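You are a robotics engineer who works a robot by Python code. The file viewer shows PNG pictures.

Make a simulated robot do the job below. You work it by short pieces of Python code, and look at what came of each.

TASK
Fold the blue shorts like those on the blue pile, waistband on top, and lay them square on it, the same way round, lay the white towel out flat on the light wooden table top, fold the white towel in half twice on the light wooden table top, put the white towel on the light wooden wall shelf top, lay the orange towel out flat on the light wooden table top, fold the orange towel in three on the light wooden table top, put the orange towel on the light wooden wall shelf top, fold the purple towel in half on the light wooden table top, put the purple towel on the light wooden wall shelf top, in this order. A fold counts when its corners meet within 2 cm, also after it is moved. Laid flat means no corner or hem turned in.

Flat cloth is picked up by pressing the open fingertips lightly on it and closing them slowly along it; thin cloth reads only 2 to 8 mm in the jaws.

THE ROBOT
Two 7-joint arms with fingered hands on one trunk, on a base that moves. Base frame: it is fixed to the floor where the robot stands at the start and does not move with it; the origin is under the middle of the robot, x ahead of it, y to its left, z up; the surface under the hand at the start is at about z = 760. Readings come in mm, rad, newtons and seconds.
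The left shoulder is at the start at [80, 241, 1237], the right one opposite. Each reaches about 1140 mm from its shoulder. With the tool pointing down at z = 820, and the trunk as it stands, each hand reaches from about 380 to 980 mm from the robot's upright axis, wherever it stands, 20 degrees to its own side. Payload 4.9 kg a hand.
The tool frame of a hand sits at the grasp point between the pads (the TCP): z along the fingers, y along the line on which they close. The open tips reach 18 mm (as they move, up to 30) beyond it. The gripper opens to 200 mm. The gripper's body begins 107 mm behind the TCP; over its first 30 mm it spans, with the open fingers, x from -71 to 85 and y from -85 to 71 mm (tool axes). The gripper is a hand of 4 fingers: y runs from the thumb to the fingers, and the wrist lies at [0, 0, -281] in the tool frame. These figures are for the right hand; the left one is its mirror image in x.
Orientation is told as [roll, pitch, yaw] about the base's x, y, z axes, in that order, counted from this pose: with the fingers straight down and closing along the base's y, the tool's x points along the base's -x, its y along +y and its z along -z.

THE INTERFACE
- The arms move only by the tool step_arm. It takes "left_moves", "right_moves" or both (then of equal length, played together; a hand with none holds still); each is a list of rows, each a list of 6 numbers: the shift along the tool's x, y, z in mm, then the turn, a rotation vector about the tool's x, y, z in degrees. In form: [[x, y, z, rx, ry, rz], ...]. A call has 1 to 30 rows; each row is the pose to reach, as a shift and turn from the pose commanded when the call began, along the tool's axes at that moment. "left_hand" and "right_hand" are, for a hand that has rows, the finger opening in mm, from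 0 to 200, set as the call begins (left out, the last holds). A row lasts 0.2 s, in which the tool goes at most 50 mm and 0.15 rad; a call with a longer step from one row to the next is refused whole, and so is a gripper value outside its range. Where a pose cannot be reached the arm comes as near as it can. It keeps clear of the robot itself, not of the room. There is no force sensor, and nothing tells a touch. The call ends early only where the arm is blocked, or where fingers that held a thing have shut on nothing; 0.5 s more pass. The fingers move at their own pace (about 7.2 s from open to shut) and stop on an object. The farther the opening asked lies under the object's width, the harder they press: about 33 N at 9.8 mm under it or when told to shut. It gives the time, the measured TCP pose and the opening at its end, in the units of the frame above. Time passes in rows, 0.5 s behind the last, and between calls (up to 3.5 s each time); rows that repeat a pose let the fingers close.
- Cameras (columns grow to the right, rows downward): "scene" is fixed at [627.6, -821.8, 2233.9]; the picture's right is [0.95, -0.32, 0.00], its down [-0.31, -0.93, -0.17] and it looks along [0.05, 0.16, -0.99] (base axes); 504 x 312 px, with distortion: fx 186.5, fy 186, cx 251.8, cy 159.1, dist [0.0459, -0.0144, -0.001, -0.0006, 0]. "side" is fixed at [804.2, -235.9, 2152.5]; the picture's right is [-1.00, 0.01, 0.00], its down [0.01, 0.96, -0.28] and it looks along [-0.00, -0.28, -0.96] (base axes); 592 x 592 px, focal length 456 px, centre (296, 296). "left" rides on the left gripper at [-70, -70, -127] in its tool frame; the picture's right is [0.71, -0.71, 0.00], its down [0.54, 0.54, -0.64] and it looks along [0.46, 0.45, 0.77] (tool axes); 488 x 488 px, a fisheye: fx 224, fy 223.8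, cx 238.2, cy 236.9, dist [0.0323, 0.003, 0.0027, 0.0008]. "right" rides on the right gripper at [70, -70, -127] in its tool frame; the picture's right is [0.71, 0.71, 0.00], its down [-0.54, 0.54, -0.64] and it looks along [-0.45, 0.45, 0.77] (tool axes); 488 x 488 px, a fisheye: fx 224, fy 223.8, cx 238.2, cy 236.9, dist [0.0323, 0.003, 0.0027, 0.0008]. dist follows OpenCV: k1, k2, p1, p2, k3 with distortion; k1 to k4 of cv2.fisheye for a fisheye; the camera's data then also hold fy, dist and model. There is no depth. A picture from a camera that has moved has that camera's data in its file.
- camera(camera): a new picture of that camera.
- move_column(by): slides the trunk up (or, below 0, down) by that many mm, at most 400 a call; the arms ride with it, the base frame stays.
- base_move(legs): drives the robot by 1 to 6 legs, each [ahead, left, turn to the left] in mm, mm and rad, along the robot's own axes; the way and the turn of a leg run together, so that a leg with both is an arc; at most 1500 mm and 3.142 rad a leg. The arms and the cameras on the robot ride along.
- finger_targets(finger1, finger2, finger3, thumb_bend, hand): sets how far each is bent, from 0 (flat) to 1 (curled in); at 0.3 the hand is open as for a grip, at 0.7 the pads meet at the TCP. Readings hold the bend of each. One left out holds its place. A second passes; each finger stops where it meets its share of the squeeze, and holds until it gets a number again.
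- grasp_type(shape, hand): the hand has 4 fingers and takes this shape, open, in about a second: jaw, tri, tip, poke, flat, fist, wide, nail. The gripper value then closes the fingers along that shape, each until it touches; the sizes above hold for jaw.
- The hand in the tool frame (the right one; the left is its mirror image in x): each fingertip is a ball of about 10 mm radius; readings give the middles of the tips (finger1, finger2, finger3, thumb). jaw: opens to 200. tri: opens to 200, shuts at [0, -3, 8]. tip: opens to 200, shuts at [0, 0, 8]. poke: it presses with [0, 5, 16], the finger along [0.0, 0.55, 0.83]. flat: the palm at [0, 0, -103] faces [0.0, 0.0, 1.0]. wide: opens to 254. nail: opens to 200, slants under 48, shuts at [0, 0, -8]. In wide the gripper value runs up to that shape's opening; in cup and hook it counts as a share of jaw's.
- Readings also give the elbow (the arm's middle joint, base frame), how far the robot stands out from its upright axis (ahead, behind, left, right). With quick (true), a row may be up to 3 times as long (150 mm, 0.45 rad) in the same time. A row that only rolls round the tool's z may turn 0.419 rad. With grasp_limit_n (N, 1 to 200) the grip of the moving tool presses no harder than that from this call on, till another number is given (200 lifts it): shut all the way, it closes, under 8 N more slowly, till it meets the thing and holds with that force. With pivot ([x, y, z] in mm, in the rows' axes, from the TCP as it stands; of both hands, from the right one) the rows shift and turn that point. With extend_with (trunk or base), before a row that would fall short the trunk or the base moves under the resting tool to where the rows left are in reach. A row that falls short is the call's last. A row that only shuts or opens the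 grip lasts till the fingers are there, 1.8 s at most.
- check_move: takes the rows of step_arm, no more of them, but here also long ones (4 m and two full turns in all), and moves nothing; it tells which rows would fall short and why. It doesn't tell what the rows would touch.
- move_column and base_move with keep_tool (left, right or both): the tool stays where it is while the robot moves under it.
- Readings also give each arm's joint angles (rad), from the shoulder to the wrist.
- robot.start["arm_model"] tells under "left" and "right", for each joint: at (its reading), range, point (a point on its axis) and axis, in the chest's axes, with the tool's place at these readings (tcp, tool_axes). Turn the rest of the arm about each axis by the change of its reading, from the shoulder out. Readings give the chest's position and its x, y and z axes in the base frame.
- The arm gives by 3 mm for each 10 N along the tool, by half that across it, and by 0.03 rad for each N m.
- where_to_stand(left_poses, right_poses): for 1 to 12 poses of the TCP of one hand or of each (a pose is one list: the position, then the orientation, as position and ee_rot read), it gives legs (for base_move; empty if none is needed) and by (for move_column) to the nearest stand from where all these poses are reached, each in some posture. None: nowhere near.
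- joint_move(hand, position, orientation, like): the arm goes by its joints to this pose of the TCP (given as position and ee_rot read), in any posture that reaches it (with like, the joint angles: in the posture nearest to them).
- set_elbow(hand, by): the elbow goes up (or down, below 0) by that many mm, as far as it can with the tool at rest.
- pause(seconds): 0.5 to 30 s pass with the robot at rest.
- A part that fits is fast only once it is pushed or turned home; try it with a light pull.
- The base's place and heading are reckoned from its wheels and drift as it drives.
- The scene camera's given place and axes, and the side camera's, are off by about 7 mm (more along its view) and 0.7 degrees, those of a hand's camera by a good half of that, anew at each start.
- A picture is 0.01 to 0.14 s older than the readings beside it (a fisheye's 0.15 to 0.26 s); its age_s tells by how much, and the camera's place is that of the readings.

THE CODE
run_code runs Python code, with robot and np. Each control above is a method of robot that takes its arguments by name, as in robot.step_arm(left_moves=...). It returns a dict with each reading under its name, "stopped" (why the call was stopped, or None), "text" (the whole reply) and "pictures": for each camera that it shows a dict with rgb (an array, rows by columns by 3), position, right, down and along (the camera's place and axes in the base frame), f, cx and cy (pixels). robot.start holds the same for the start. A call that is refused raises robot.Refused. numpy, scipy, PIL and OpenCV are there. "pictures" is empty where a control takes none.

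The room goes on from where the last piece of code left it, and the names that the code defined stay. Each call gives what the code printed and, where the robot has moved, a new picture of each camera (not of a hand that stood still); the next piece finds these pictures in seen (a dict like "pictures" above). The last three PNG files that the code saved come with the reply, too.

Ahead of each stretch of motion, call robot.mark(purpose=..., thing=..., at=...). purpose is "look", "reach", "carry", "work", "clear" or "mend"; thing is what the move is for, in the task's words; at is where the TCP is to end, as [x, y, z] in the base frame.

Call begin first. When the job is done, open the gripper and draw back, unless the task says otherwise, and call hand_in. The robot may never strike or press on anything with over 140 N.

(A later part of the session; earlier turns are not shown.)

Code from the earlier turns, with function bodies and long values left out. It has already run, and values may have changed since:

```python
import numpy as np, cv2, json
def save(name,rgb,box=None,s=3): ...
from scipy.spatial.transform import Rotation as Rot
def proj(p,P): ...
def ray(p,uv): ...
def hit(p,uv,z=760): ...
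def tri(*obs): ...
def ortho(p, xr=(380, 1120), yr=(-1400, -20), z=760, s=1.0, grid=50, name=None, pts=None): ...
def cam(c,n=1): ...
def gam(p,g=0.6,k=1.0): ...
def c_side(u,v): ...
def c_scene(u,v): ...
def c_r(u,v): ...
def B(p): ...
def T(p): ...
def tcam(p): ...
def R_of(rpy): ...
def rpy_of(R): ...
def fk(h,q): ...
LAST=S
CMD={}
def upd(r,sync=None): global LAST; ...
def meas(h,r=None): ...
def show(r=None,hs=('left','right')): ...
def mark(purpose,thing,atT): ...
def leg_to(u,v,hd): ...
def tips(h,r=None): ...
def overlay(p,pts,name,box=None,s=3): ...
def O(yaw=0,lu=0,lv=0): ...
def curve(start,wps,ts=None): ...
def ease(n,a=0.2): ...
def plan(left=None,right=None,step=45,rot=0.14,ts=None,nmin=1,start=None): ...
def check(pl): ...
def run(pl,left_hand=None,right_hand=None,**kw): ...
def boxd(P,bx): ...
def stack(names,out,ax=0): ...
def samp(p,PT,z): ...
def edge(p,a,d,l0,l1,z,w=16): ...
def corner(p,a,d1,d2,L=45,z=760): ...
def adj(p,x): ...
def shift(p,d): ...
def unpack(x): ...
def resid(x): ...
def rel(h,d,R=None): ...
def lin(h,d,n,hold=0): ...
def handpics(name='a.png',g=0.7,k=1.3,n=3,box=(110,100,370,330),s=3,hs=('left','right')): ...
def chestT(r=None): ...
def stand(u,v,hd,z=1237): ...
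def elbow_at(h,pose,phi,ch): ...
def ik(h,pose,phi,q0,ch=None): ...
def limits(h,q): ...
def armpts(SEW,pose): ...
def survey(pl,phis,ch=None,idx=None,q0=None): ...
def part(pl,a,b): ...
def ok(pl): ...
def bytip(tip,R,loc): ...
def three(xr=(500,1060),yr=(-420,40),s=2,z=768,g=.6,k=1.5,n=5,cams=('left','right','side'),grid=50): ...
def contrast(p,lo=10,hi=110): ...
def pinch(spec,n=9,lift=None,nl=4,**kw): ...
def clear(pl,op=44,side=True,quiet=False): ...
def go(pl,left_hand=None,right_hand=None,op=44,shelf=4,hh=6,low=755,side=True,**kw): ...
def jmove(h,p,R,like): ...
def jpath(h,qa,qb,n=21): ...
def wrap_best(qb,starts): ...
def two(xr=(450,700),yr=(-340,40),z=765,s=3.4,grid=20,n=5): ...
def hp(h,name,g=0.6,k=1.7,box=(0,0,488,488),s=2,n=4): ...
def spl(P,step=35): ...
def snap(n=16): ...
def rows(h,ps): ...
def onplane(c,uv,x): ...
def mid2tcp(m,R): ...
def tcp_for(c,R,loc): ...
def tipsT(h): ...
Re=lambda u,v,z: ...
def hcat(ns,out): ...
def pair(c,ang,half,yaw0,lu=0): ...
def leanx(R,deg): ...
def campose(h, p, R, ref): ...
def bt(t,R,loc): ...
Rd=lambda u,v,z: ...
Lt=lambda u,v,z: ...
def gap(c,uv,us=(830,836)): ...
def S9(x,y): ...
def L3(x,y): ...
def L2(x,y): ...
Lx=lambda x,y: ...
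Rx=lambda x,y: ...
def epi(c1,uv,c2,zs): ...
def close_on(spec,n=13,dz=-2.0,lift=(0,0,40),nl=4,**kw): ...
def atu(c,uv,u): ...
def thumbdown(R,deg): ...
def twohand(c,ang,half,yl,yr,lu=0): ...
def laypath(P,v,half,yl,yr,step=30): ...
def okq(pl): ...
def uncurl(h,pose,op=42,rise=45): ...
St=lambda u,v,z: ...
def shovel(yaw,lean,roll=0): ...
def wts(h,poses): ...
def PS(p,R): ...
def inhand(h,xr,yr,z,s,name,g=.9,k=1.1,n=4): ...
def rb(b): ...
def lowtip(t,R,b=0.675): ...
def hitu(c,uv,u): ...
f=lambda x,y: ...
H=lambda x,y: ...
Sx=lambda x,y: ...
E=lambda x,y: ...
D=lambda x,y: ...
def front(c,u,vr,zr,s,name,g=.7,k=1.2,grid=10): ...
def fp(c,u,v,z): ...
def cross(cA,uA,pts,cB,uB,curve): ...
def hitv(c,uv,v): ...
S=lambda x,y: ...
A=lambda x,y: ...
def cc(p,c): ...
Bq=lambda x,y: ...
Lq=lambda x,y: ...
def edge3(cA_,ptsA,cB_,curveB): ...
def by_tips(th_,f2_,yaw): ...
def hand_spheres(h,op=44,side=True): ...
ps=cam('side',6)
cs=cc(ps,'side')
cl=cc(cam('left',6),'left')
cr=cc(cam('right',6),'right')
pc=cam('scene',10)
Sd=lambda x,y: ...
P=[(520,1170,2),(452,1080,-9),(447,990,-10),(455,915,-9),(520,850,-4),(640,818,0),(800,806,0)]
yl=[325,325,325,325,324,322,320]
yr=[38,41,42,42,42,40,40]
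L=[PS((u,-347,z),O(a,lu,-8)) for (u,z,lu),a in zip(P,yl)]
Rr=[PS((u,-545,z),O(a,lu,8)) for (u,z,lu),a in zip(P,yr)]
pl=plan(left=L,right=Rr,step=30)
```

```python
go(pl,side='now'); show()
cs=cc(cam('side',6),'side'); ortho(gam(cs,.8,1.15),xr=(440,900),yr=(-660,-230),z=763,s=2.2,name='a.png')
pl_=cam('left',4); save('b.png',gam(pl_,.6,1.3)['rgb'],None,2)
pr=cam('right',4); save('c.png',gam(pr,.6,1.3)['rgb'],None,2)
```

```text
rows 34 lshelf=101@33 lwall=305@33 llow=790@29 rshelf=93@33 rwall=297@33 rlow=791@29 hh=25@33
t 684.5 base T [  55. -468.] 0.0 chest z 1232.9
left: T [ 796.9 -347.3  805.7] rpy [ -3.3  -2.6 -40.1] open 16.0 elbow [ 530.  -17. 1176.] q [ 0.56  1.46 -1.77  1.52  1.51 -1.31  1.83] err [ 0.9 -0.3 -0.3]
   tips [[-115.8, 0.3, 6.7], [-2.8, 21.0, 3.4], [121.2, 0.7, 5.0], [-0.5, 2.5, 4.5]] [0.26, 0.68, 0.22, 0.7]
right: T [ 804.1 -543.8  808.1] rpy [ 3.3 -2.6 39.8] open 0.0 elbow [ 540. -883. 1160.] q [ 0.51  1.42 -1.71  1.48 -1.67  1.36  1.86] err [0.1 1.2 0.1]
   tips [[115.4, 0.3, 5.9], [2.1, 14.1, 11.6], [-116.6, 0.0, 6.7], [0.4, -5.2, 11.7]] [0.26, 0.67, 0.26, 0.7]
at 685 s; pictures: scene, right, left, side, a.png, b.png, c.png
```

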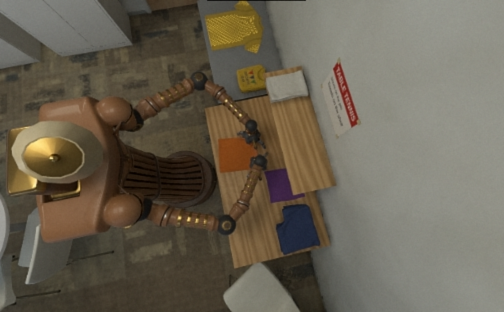

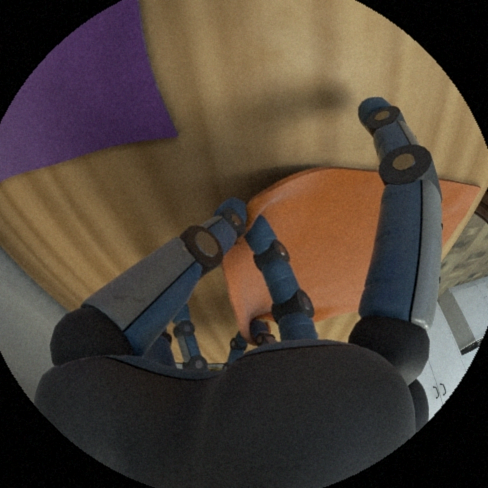

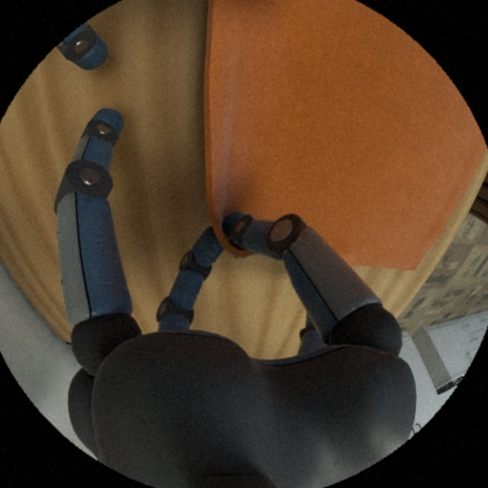

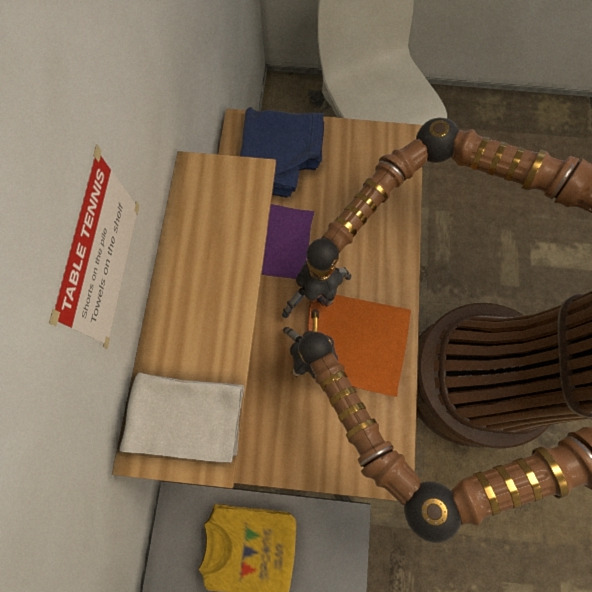

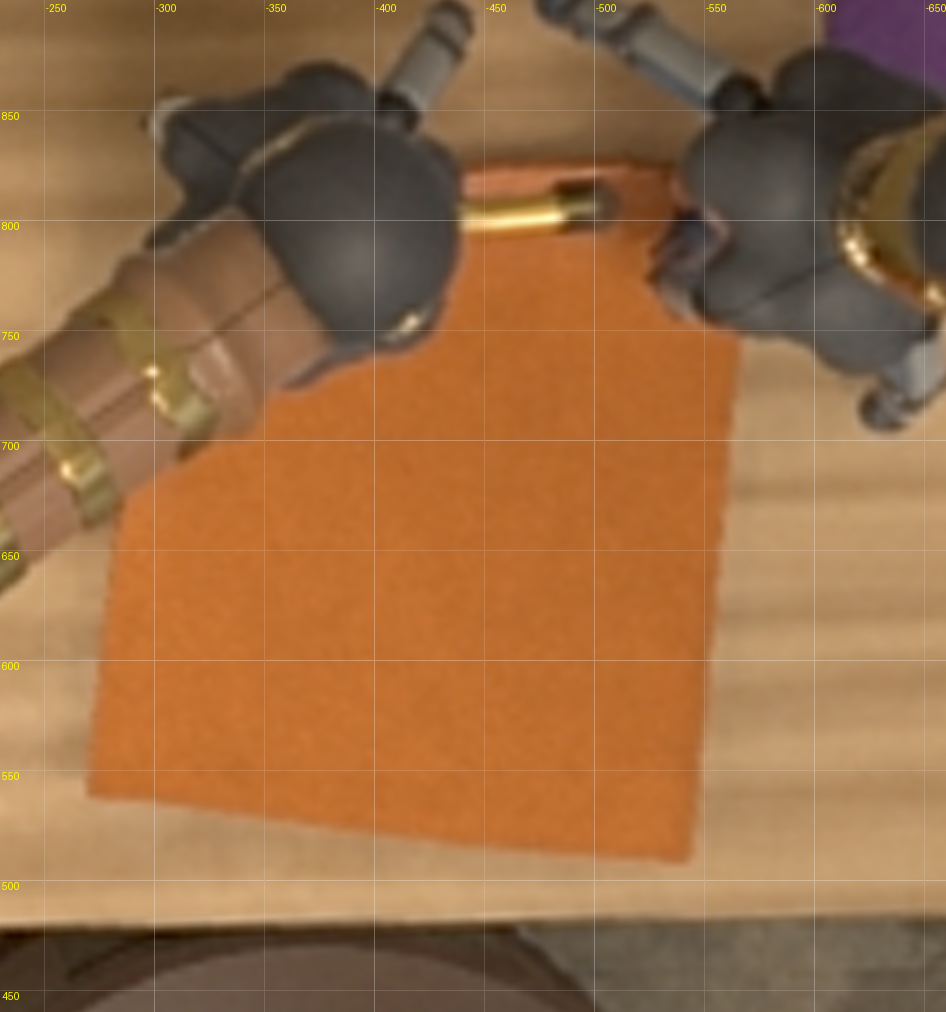

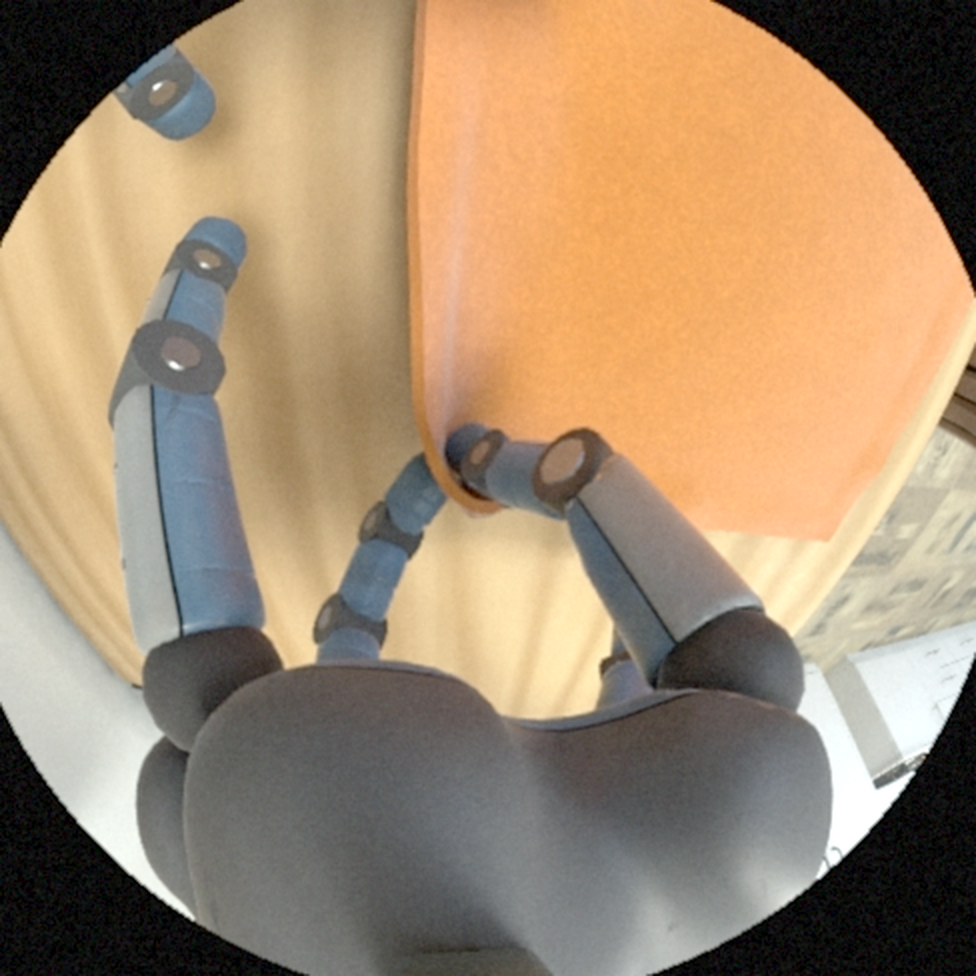

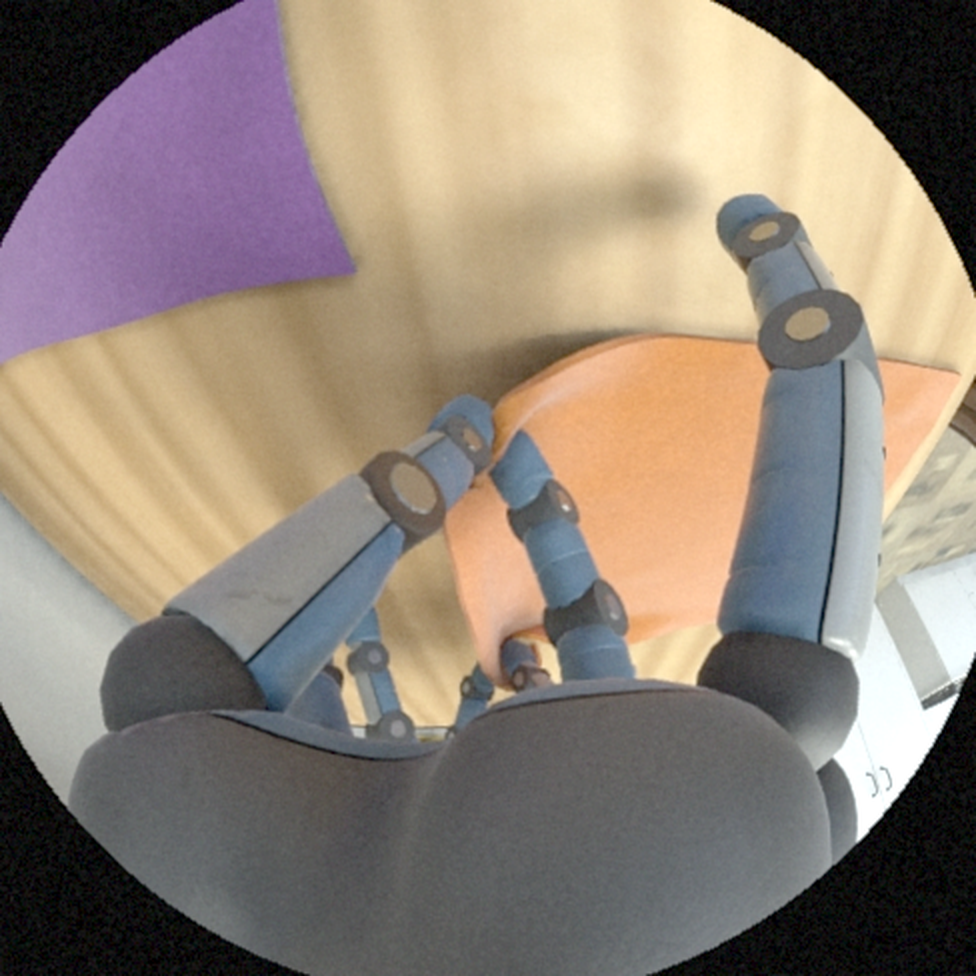

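```python
a=plan(left=[PS((799,-345,804),O(320,0,-3))],right=[PS((826,-542,805),O(40,0,3))],step=8)
run(a)
mark('clear','orange towel',(830,-570,860))
L=[PS((806,-339,801),O(320,0,-2)),PS((830,-316,801),O(320)),PS((840,-306,830),O(320)),PS((835,-302,868),O(318))]
Rr=[PS((829,-546,802),O(40,0,2)),PS((843,-563,803),O(40)),PS((847,-568,832),O(40)),PS((838,-570,868),O(42))]
b=plan(left=L,right=Rr,ts=[0,3,9,11.5,14],nmin=14,step=30)
go(b,left_hand=56,right_hand=56,op=56); show()
o=three(xr=(480,920),yr=(-660,-230),s=2.2,z=763,g=.8,k=1.15)
```

```text
rows 14 lshelf=57@10 lwall=238@10 llow=782@2 rshelf=50@10 rwall=231@10 rlow=783@2 hh=9@0
t 688.9 base T [  55. -468.] 0.0 chest z 1233.0
left: T [ 836.  -302.   868.3] rpy [ -0.2  -0.2 -42.1] open 57.3 elbow [ 534.  -17. 1218.] q [ 0.56  1.55 -1.73  1.43  1.57 -1.41  1.7 ] err [ 1.  -0.   0.3]
   tips [[-145.9, 0.0, -13.6], [0.1, 38.9, 8.5], [146.0, 0.0, -12.7], [0.4, -38.9, 7.9]] [0.0, 0.59, 0.0, 0.58]
right: T [ 838.5 -568.8  867.9] rpy [-0.1 -0.2 41.8] open 56.3 elbow [ 550. -872. 1199.] q [ 0.48  1.5  -1.66  1.4  -1.63  1.46  1.77] err [ 0.5  1.2 -0.1]
   tips [[146.1, -0.1, -13.8], [-0.1, 38.2, 7.8], [-146.0, -0.4, -12.9], [-0.2, -38.3, 8.3]] [0.0, 0.59, 0.0, 0.59]
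at 689 s; pictures: scene, right, left, side, a.png, b.png, c.png
```

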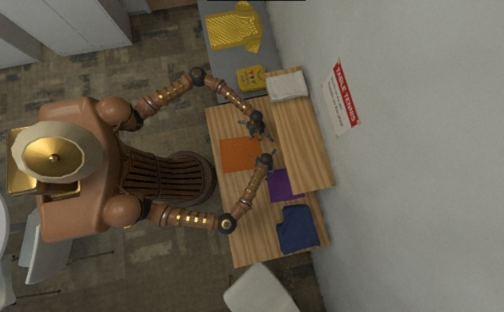

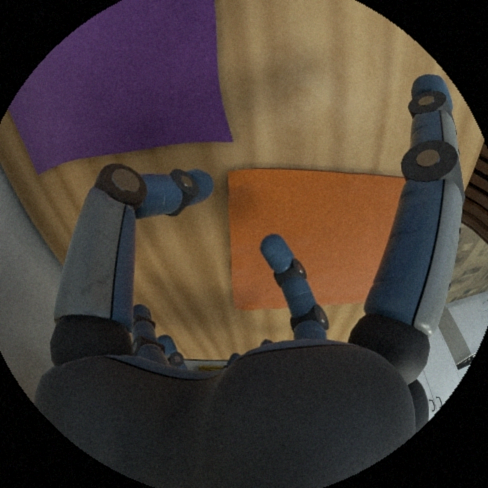

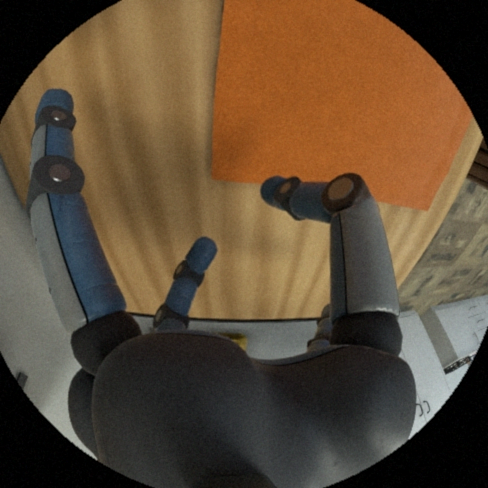

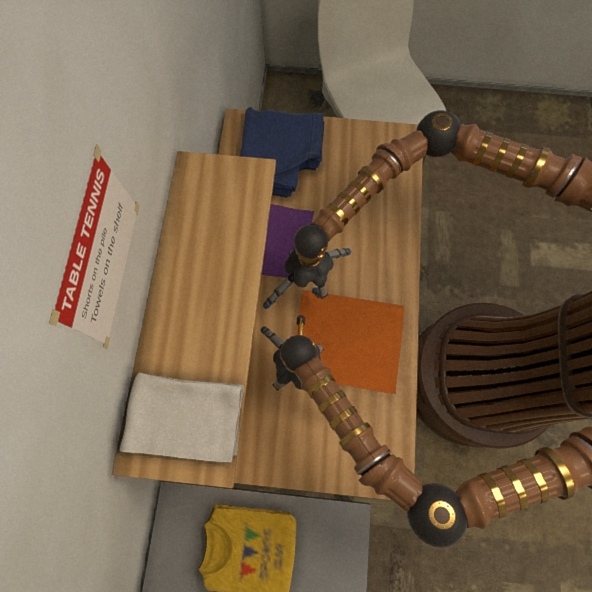

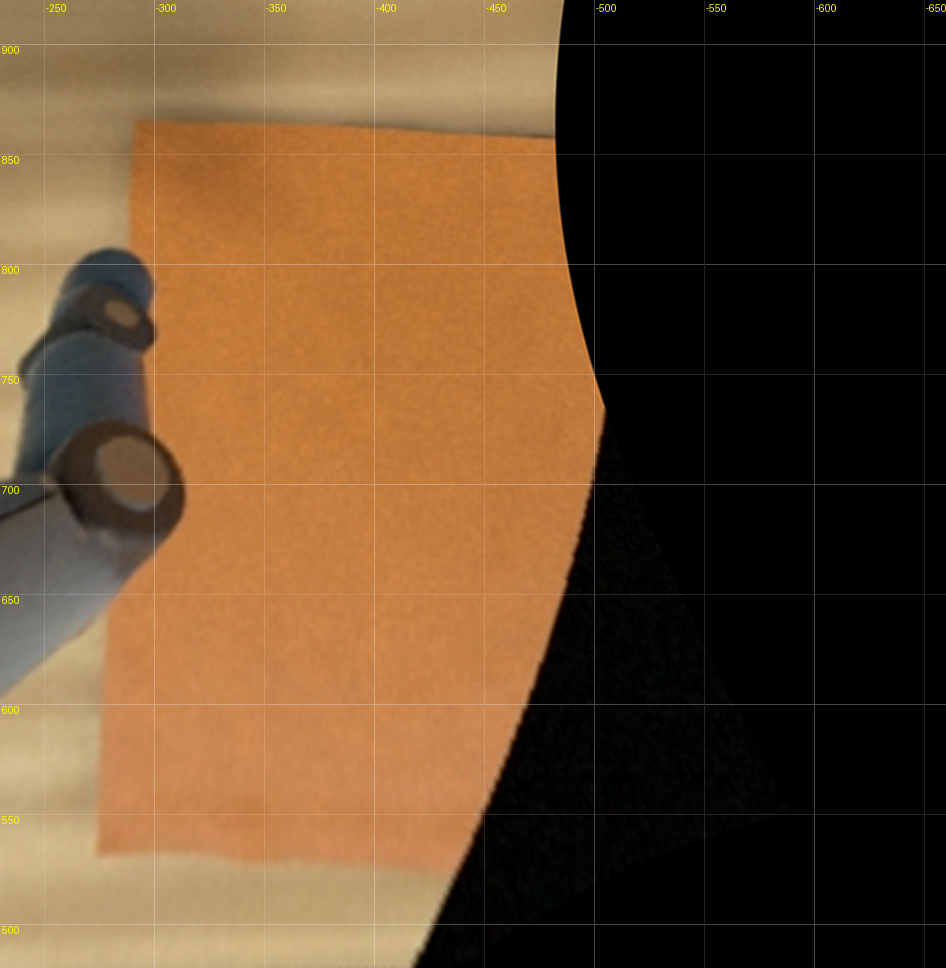

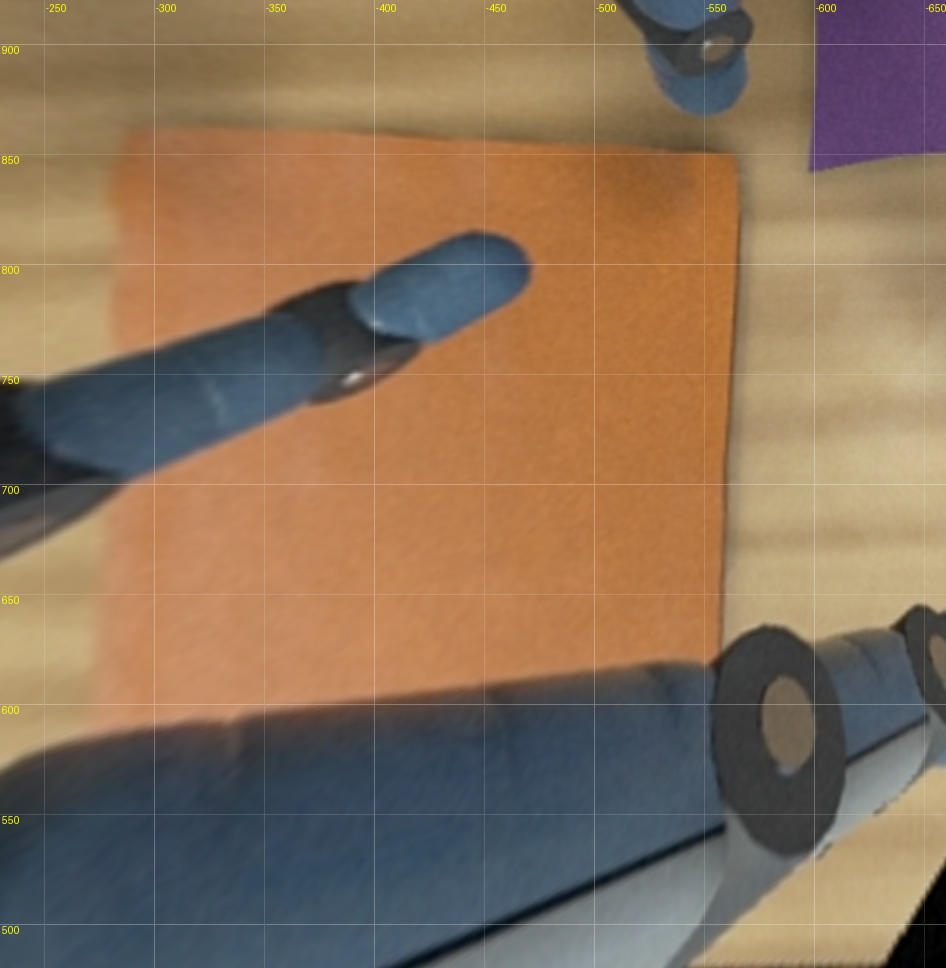

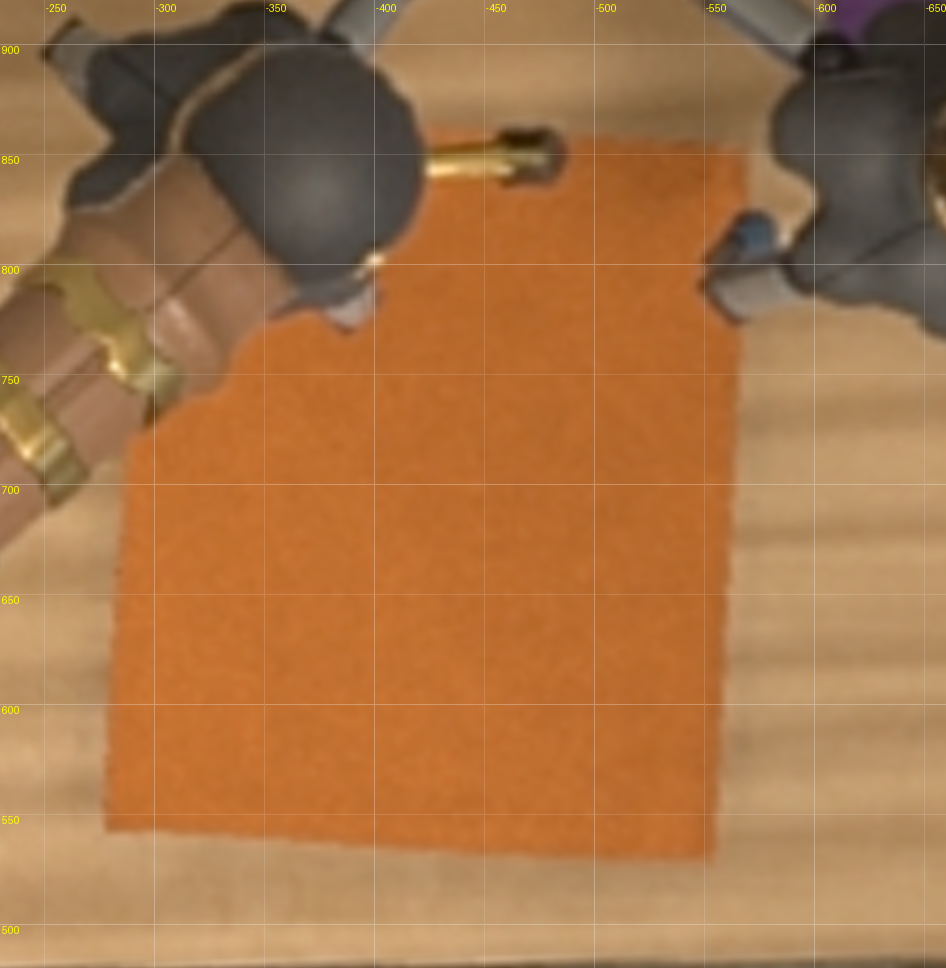

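```python
DRIFT=np.array([-1.,12.5,0])
OC=dict(FL=np.array([865,-291,0.]),FR=np.array([850,-565,0.]),NL=np.array([540,-273.5,0.]),NR=np.array([527,-550,0.]))
ang=-2.9; e1=np.array([np.cos(np.radians(ang)),np.sin(np.radians(ang)),0]); e2=np.array([-e1[1],e1[0],0]); ez=np.array([0,0,1.])
def tiltto(R,d,deg):
    "lean the fingers toward horizontal direction d"
    d=np.array(d,float); d/=np.linalg.norm(d)
    return Rot.from_rotvec(np.radians(deg)*np.cross(-ez,d)).as_matrix()@R
def epose(c,bis,yaw,s,tilt=2.0,depth=23.5,z=775.7):
    "edge pinch: s=+1 finger2 is the inner tip, -1 the thumb"
    R=O(yaw); yin=R[:,1]*s; bis=np.array(bis,float)/np.linalg.norm(bis)
    return (np.array([c[0],c[1],z])+bis*depth,tiltto(R,yin,tilt)),yin
PL,yL=epose(OC['FL'],-e1-e2,324+ang,-1); PR,yR=epose(OC['FR'],-e1+e2,36+ang,1)
for h,(p,R) in(('left',PL),('right',PR)): print(h,p.round(1),(p+R@[0,38,8]).round(1),(p+R@[0,-38,8]).round(1))
def foldpose(c,side,dirn,a,lat,z,yaw,lean,s):
    "a: distance from the picked edge along dirn; lat: inside the side edge; lean toward the trailing tip"
    p=c+dirn*a-side*lat+ez*z; R=O(yaw+ang)
    return (p,tiltto(R,-s*R[:,1],lean))
def inlean(pose,side,deg): return (pose[0],tiltto(pose[1],-side,deg))
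FLw=[inlean(foldpose(OC['FL'],e2,-e1,*w,-1),e2,k) for w,k in(((62,31,832,290,0),8),((100,30,848,248,4),10),((132,28,826,224,16),4),((146,27,806,221,24),0),((152,27,794,220,26),0))]
FRw=[inlean(foldpose(OC['FR'],-e2,-e1,*w,1),-e2,k) for w,k in(((62,31,832,44,0),8),((100,30,848,76,2),10),((132,28,826,122,14),4),((146,27,806,137,24),0),((152,27,794,140,26),0))]
st={'left':(PL[0]+yL*22+[-8,0,26],PL[1]),'right':(PR[0]+yR*22+[-8,0,26],PR[1])}
pl=plan(left=FLw,right=FRw,start=st,step=22,rot=0.14)
_L=dict(LAST); LAST=dict(LAST)
for h in('left','right'): LAST[h+'_fingertips']=[[-118,0,6],[0,14,8],[118,0,6],[0,-6,8]]
clear(pl,side='now'); LAST=_L
check({h:[st[h]]+pl[h] for h in pl})
```

```text
left [ 847.6 -306.8  775.7] [ 871.2 -277.4  766.4] [ 823.5 -336.5  769. ]
right [ 834.2 -547.6  775.7] [ 813.4 -515.5  769. ] [ 854.8 -579.1  766.4]
rows 18 lshelf=68@0 lwall=277@0 llow=780@17 rshelf=86@0 rwall=285@0 rlow=777@17 hh=-1@11
every row is in reach
left fingertips at the last pose, as now bent (base frame): [[547.0, -454.0, 806.0], [695.0, -416.0, 803.0], [798.0, -304.0, 806.0], [660.0, -358.0, 770.0]]
right fingertips at the last pose, as now bent (base frame): [[731.0, -714.0, 805.0], [617.0, -620.0, 770.0], [540.0, -494.0, 806.0], [668.0, -576.0, 803.0]]
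at 689 s; pictures: scene, side
```

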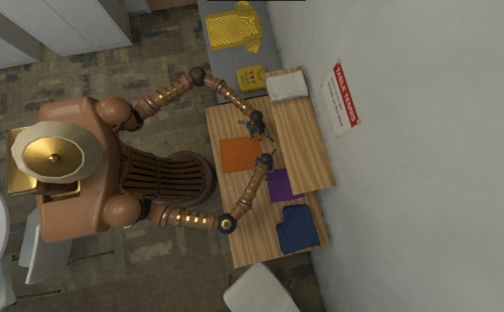

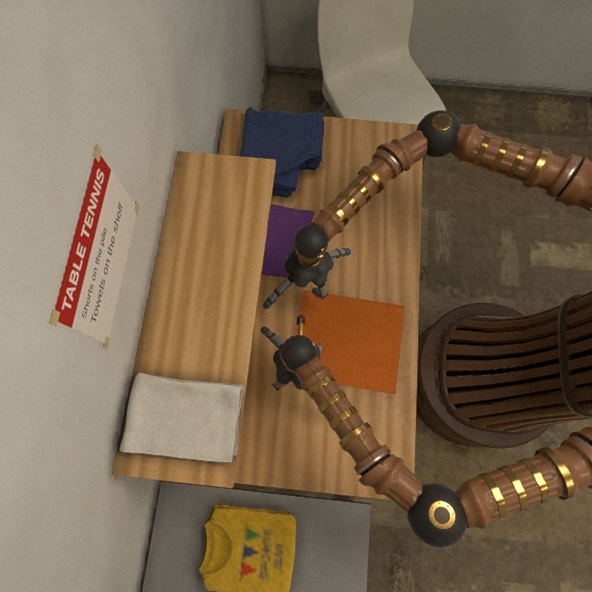

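```python
FLw=[inlean(foldpose(OC['FL'],e2,-e1,*w,-1),e2,k) for w,k in(((62,31,832,278,0),6),((100,30,848,230,4),6),((132,28,826,216,16),2),((146,27,806,217,24),0),((152,27,794,218,26),0))]
FRw=[inlean(foldpose(OC['FR'],-e2,-e1,*w,1),-e2,k) for w,k in(((62,31,832,42,0),8),((100,30,848,74,2),12),((132,28,826,122,14),6),((146,27,806,137,24),0),((152,27,794,140,26),0))]
pl=plan(left=FLw,right=FRw,start=st,step=22,rot=0.148)
_L=dict(LAST); LAST=dict(LAST)
for h in('left','right'): LAST[h+'_fingertips']=[[-118,0,6],[0,14,8],[118,0,6],[0,-6,8]]
clear(pl,side='now'); LAST=_L
mark('reach','orange towel',PR[0])
pl=plan(left=[(PL[0]+[0,0,30],PL[1]),(PL[0]+[0,0,11],PL[1])],right=[(PR[0]+[0,0,30],PR[1]),(PR[0]+[0,0,11],PR[1])],step=22)
for h,P_ in(('left',PL),('right',PR)): pl[h]+=[(P_[0]+[0,0,dz],P_[1]) for dz in(4,0)]
go(pl,op=56); show()
pb=hp('left','a.png',box=(150,130,330,300),s=3,g=.8,k=1.2,n=1); pb=hp('right','b.png',box=(150,130,330,300),s=3,g=.8,k=1.2,n=1); hcat(['a.png','b.png'],'c.png')
mark('work','orange towel',FRw[-1][0])
close_on({'left':yL*22,'right':yR*22},n=12,dz=-1.5,lift=(-8,0,26),nl=3); show()
pb=hp('left','a.png',box=(150,130,330,300),s=5,g=.8,k=1.2,n=2); pb=hp('right','b.png',box=(150,130,330,300),s=5,g=.8,k=1.2,n=2)
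```

```text
rows 19 lshelf=67@0 lwall=277@0 llow=780@18 rshelf=86@0 rwall=285@0 rlow=777@18 hh=-2@11
rows 7 lshelf=44@2 lwall=229@6 llow=756@6 rshelf=57@2 rwall=233@3 rlow=756@6 hh=50@2
t 690.8 base T [  55. -468.] 0.0 chest z 1233.0
left: T [ 848.1 -306.9  779.7] rpy [ -1.8   0.  -38.9] open 58.2 elbow [ 539.  -42. 1164.] q [ 0.5   1.44 -1.78  1.28  1.53 -1.33  1.68] err [ 0.6 -0.1  4. ]
   tips [[-145.9, 0.0, -13.6], [-0.4, 36.5, 6.7], [146.0, 0.0, -12.7], [0.4, -38.9, 7.9]] [0.0, 0.59, 0.0, 0.58]
right: T [ 834.7 -546.5  780.4] rpy [ 1.5 -0.2 33.3] open 57.3 elbow [ 553. -846. 1148.] q [ 0.43  1.39 -1.72  1.31 -1.68  1.37  1.89] err [0.5 1.1 4.7]
   tips [[146.1, -0.1, -13.8], [-0.1, 38.2, 7.8], [-146.0, -0.4, -12.9], [-0.5, -36.9, 7.9]] [0.0, 0.59, 0.0, 0.59]
t 694.3 base T [  55. -468.] 0.0 chest z 1232.7
left: T [ 826.7 -324.1  800.2] rpy [ -1.9   0.  -38.9] open 13.8 elbow [ 538.  -34. 1177.] q [ 0.52  1.47 -1.77  1.39  1.53 -1.34  1.76] err [ 1.  -0.3  0.2]
   tips [[-138.5, 0.3, -8.2], [-0.9, -1.5, 5.2], [137.4, 0.1, -7.0], [0.6, -20.6, 4.4]] [0.1, 0.73, 0.11, 0.63]
right: T [ 815.  -528.   800.3] rpy [ 1.9 -0.1 33.3] open 13.8 elbow [ 553. -851. 1158.] q [ 0.44  1.42 -1.71  1.39 -1.68  1.39  1.96] err [0.8 1.1 0.3]
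   tips [[125.8, 0.3, 3.3], [-0.4, 21.4, 4.1], [-127.7, 0.3, -0.8], [0.8, 0.7, 5.0]] [0.18, 0.67, 0.17, 0.7]
at 694 s; pictures: scene, right, left, side, c.png, a.png, b.png
```

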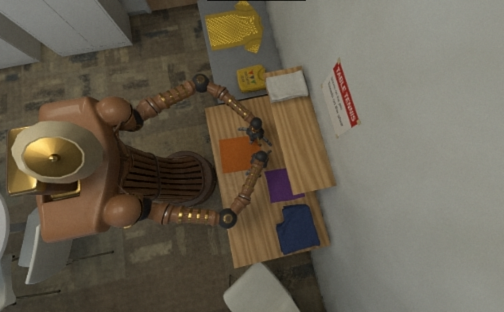

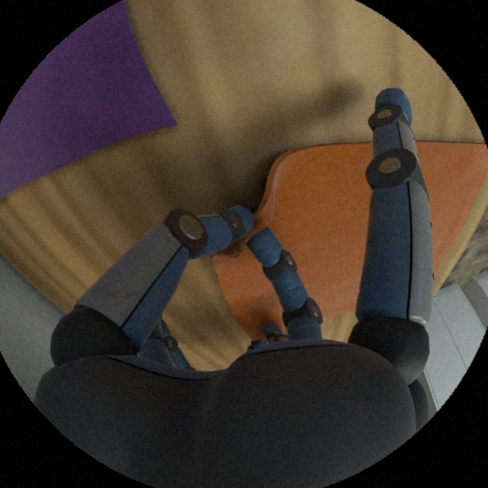

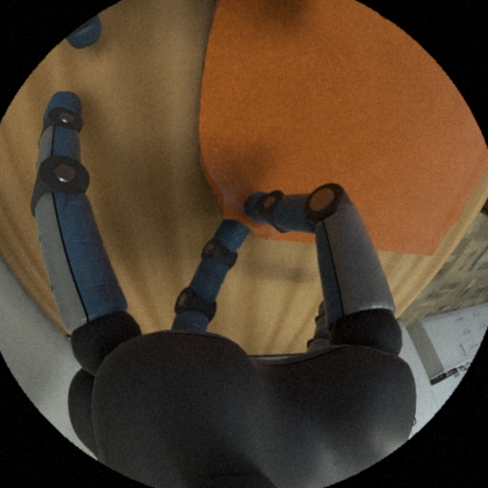

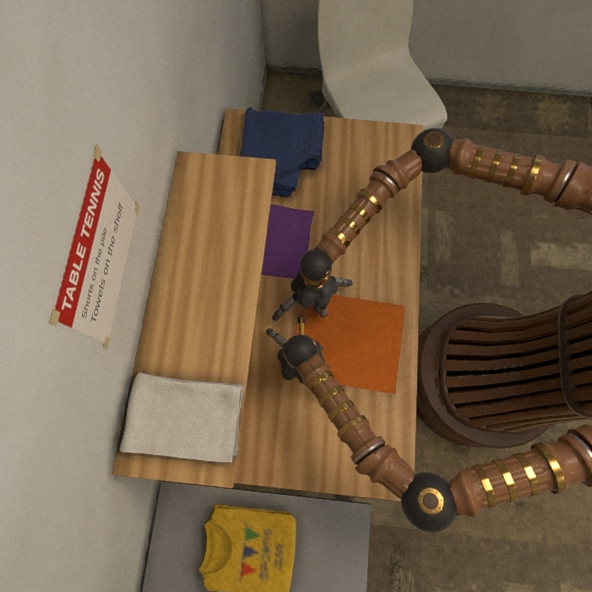

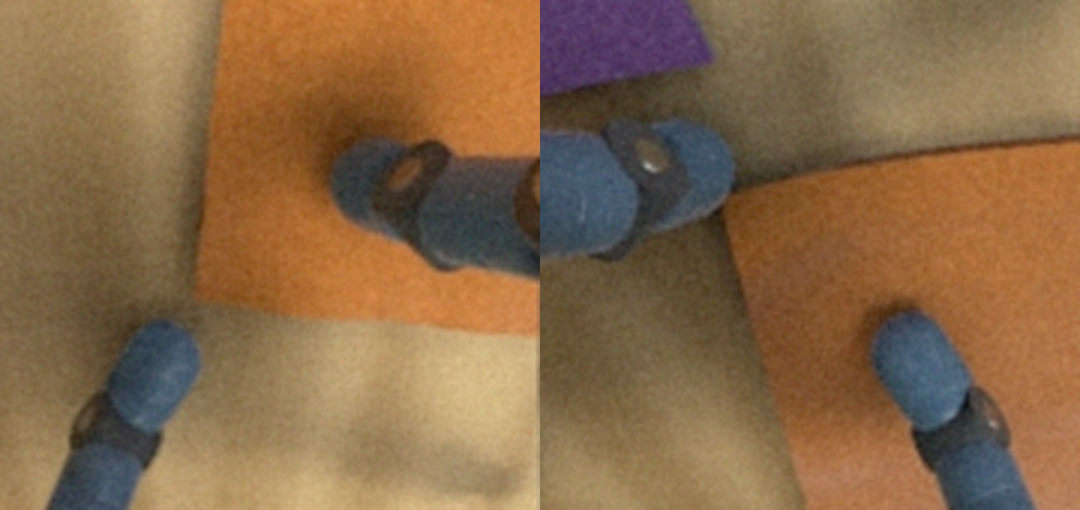

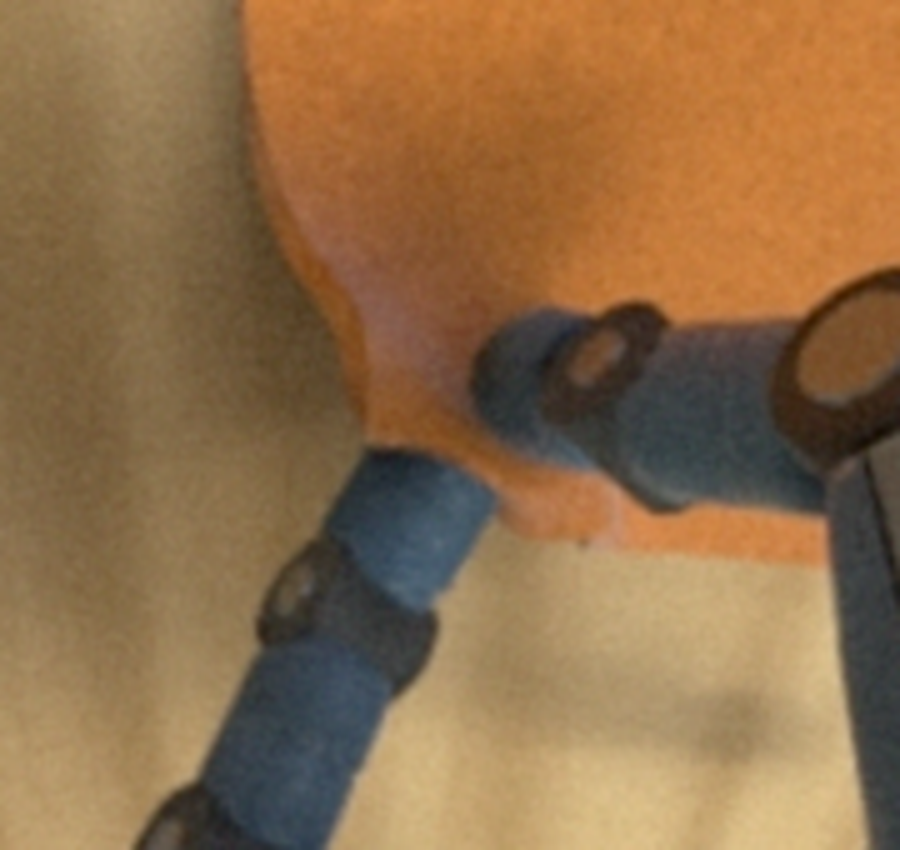

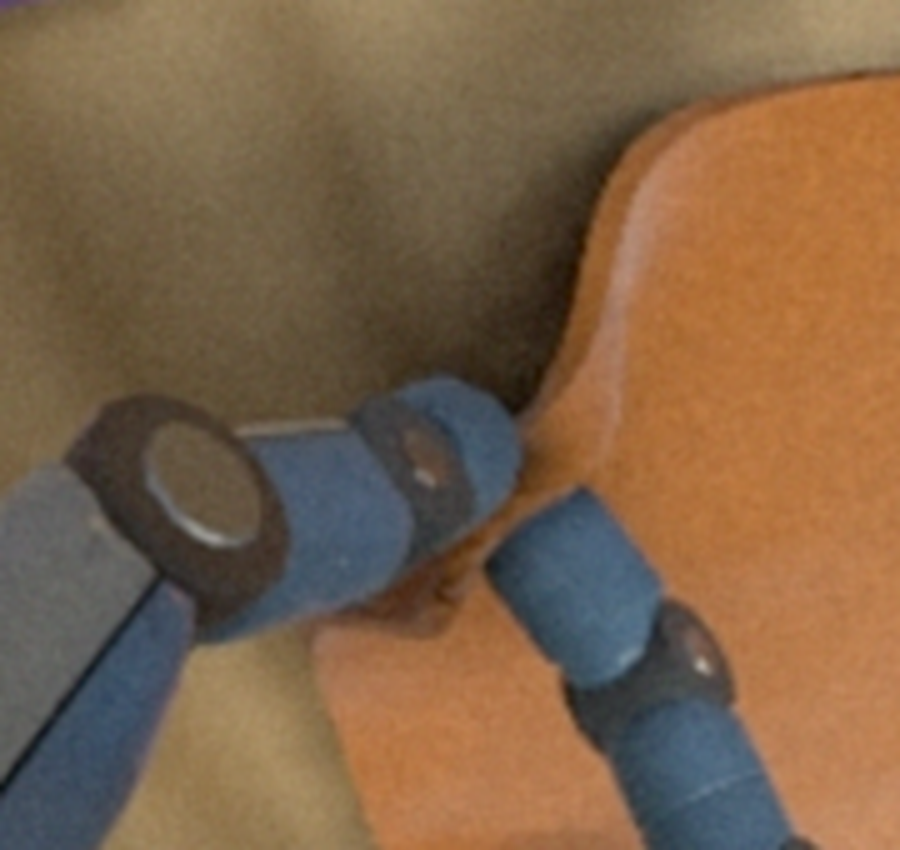

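```python
pl_=cam('left',20); pr=cam('right',20)
save('a.png',gam(pl_,.55,1.3)['rgb'],(190,170,290,260),10)
save('b.png',gam(pr,.55,1.3)['rgb'],(200,150,300,270),9)
save('c.png',gam(pr,.55,1.3)['rgb'],(225,290,315,360),11)
r=robot.camera(camera='side')
```

```text
at 694 s; pictures: a.png, b.png, c.png
```

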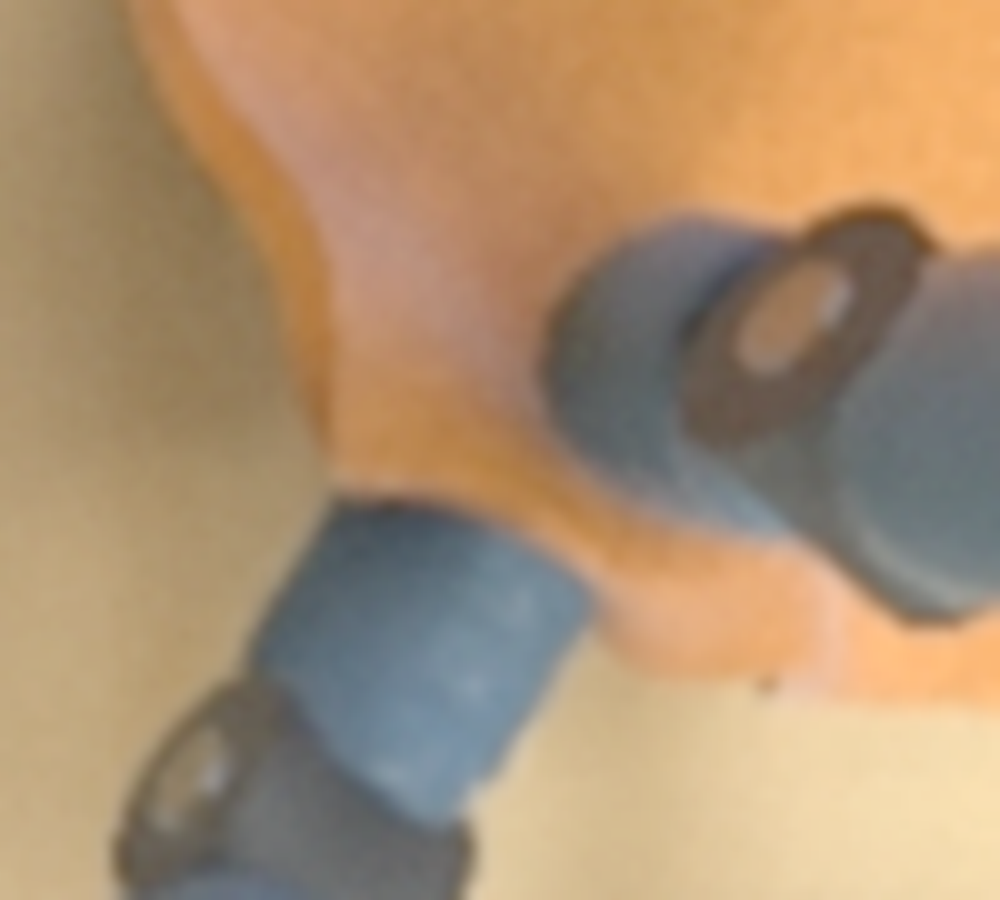

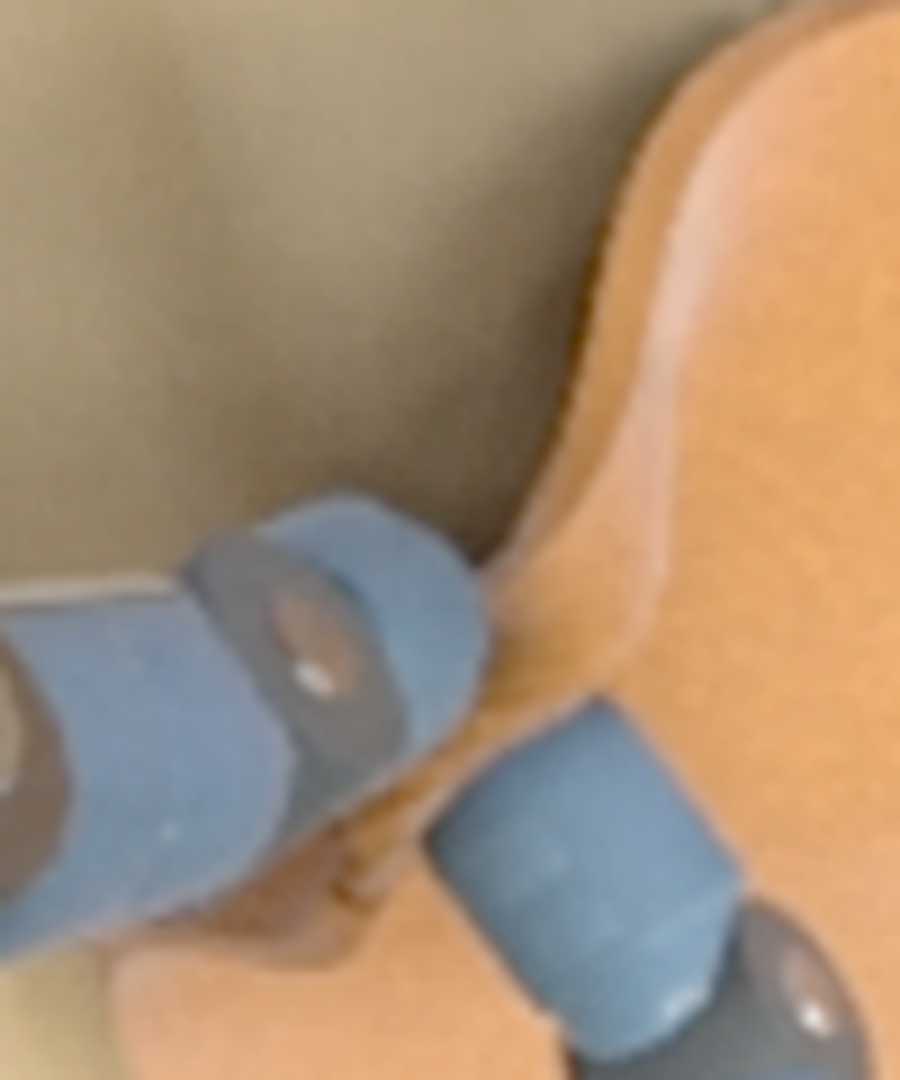

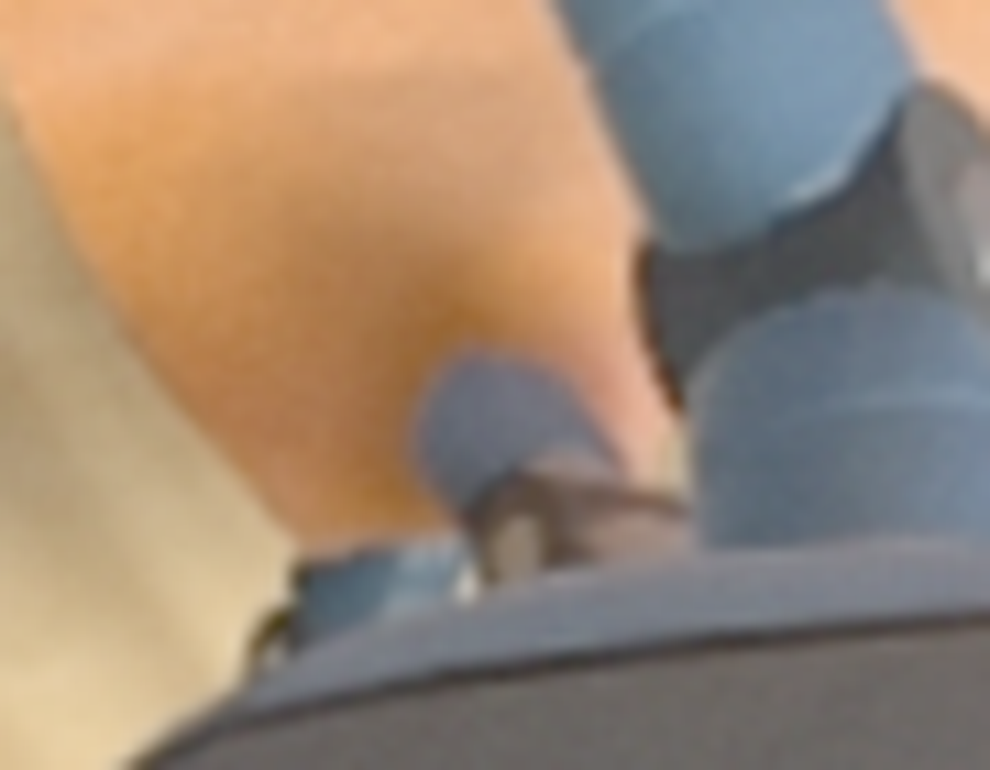

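```python
def hhinfo(pl,tips=None):
    global LAST
    _L=LAST; LAST=dict(LAST)
    if tips: 
        for h in('left','right'): LAST[h+'_fingertips']=tips[h]
    S={h:hand_spheres(h,0,'now') for h in('left','right')}; LAST=_L; out=[]
    for a,b in zip(pl['left'],pl['right']):
        A_=a[0]+S['left'][:,:3]@a[1].T; B_=b[0]+S['right'][:,:3]@b[1].T
        D_=np.linalg.norm(A_[:,None]-B_[None],axis=2)-S['left'][:,3][:,None]-S['right'][:,3][None]
        i,j=np.unravel_index(D_.argmin(),D_.shape); out.append((round(D_[i,j]),int(i),int(j)))
    return out
TIPS={'left':[[-120,0,6],[0,-1.5,5],[120,0,6],[0,-21,4]],'right':[[120,0,6],[0,21,4],[-120,0,6],[0,1,5]]}
pl=plan(left=FLw,right=FRw,step=22,rot=0.148); print(hhinfo(pl,TIPS))
for a,b in zip(pl['left'],pl['right']):
    pa=a[0]+a[1]@[0,-11,5]; pb=b[0]+b[1]@[0,11,5]; print(pa.round(0),pb.round(0),round(np.linalg.norm(pa-pb)))
print((CMD['left'][0]+CMD['left'][1]@[0,-11,5]),(CMD['right'][0]+CMD['right'][1]@[0,11,5]))
```

```text
[(29, 40, 31), (35, 5, 20), (26, 5, 20), (15, 5, 20), (6, 4, 20), (3, 4, 20), (5, 4, 20), (7, 4, 19), (6, 4, 19), (5, 4, 19), (3, 5, 19), (-1, 6, 20), (-3, 6, 20), (6, 6, 20), (20, 6, 20), (35, 6, 20), (42, 6, 20), (45, 6, 20), (45, 6, 20)]
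[ 817. -332.  797.] [ 801. -520.  805.] 189
[ 815. -331.  801.] [ 790. -521.  820.] 193
[ 812. -330.  805.] [ 779. -522.  830.] 197
[ 808. -328.  811.] [ 769. -522.  835.] 200
[ 803. -326.  816.] [ 759. -523.  840.] 204
[ 799. -324.  821.] [ 751. -524.  842.] 207
[ 794. -322.  825.] [ 744. -525.  843.] 210
[ 789. -320.  828.] [ 738. -526.  843.] 213
[ 784. -318.  832.] [ 733. -527.  841.] 216
[ 780. -316.  835.] [ 728. -529.  839.] 219
[ 775. -314.  838.] [ 725. -530.  835.] 221
[ 770. -313.  840.] [ 721. -531.  831.] 224
[ 764. -311.  841.] [ 717. -532.  826.] 227
[ 756. -309.  842.] [ 714. -534.  821.] 229
[ 746. -307.  836.] [ 709. -535.  815.] 231
[ 732. -305.  824.] [ 706. -536.  809.] 232
[ 721. -304.  811.] [ 702. -536.  801.] 233
[ 713. -304.  797.] [ 698. -536.  793.] 233
[ 707. -304.  785.] [ 694. -536.  785.] 232
[ 818.73541678 -332.56763599  795.36694033] [ 808.1319757  -519.77828375  795.36694033]
at 694 s; pictures: none, as the robot has not moved
```

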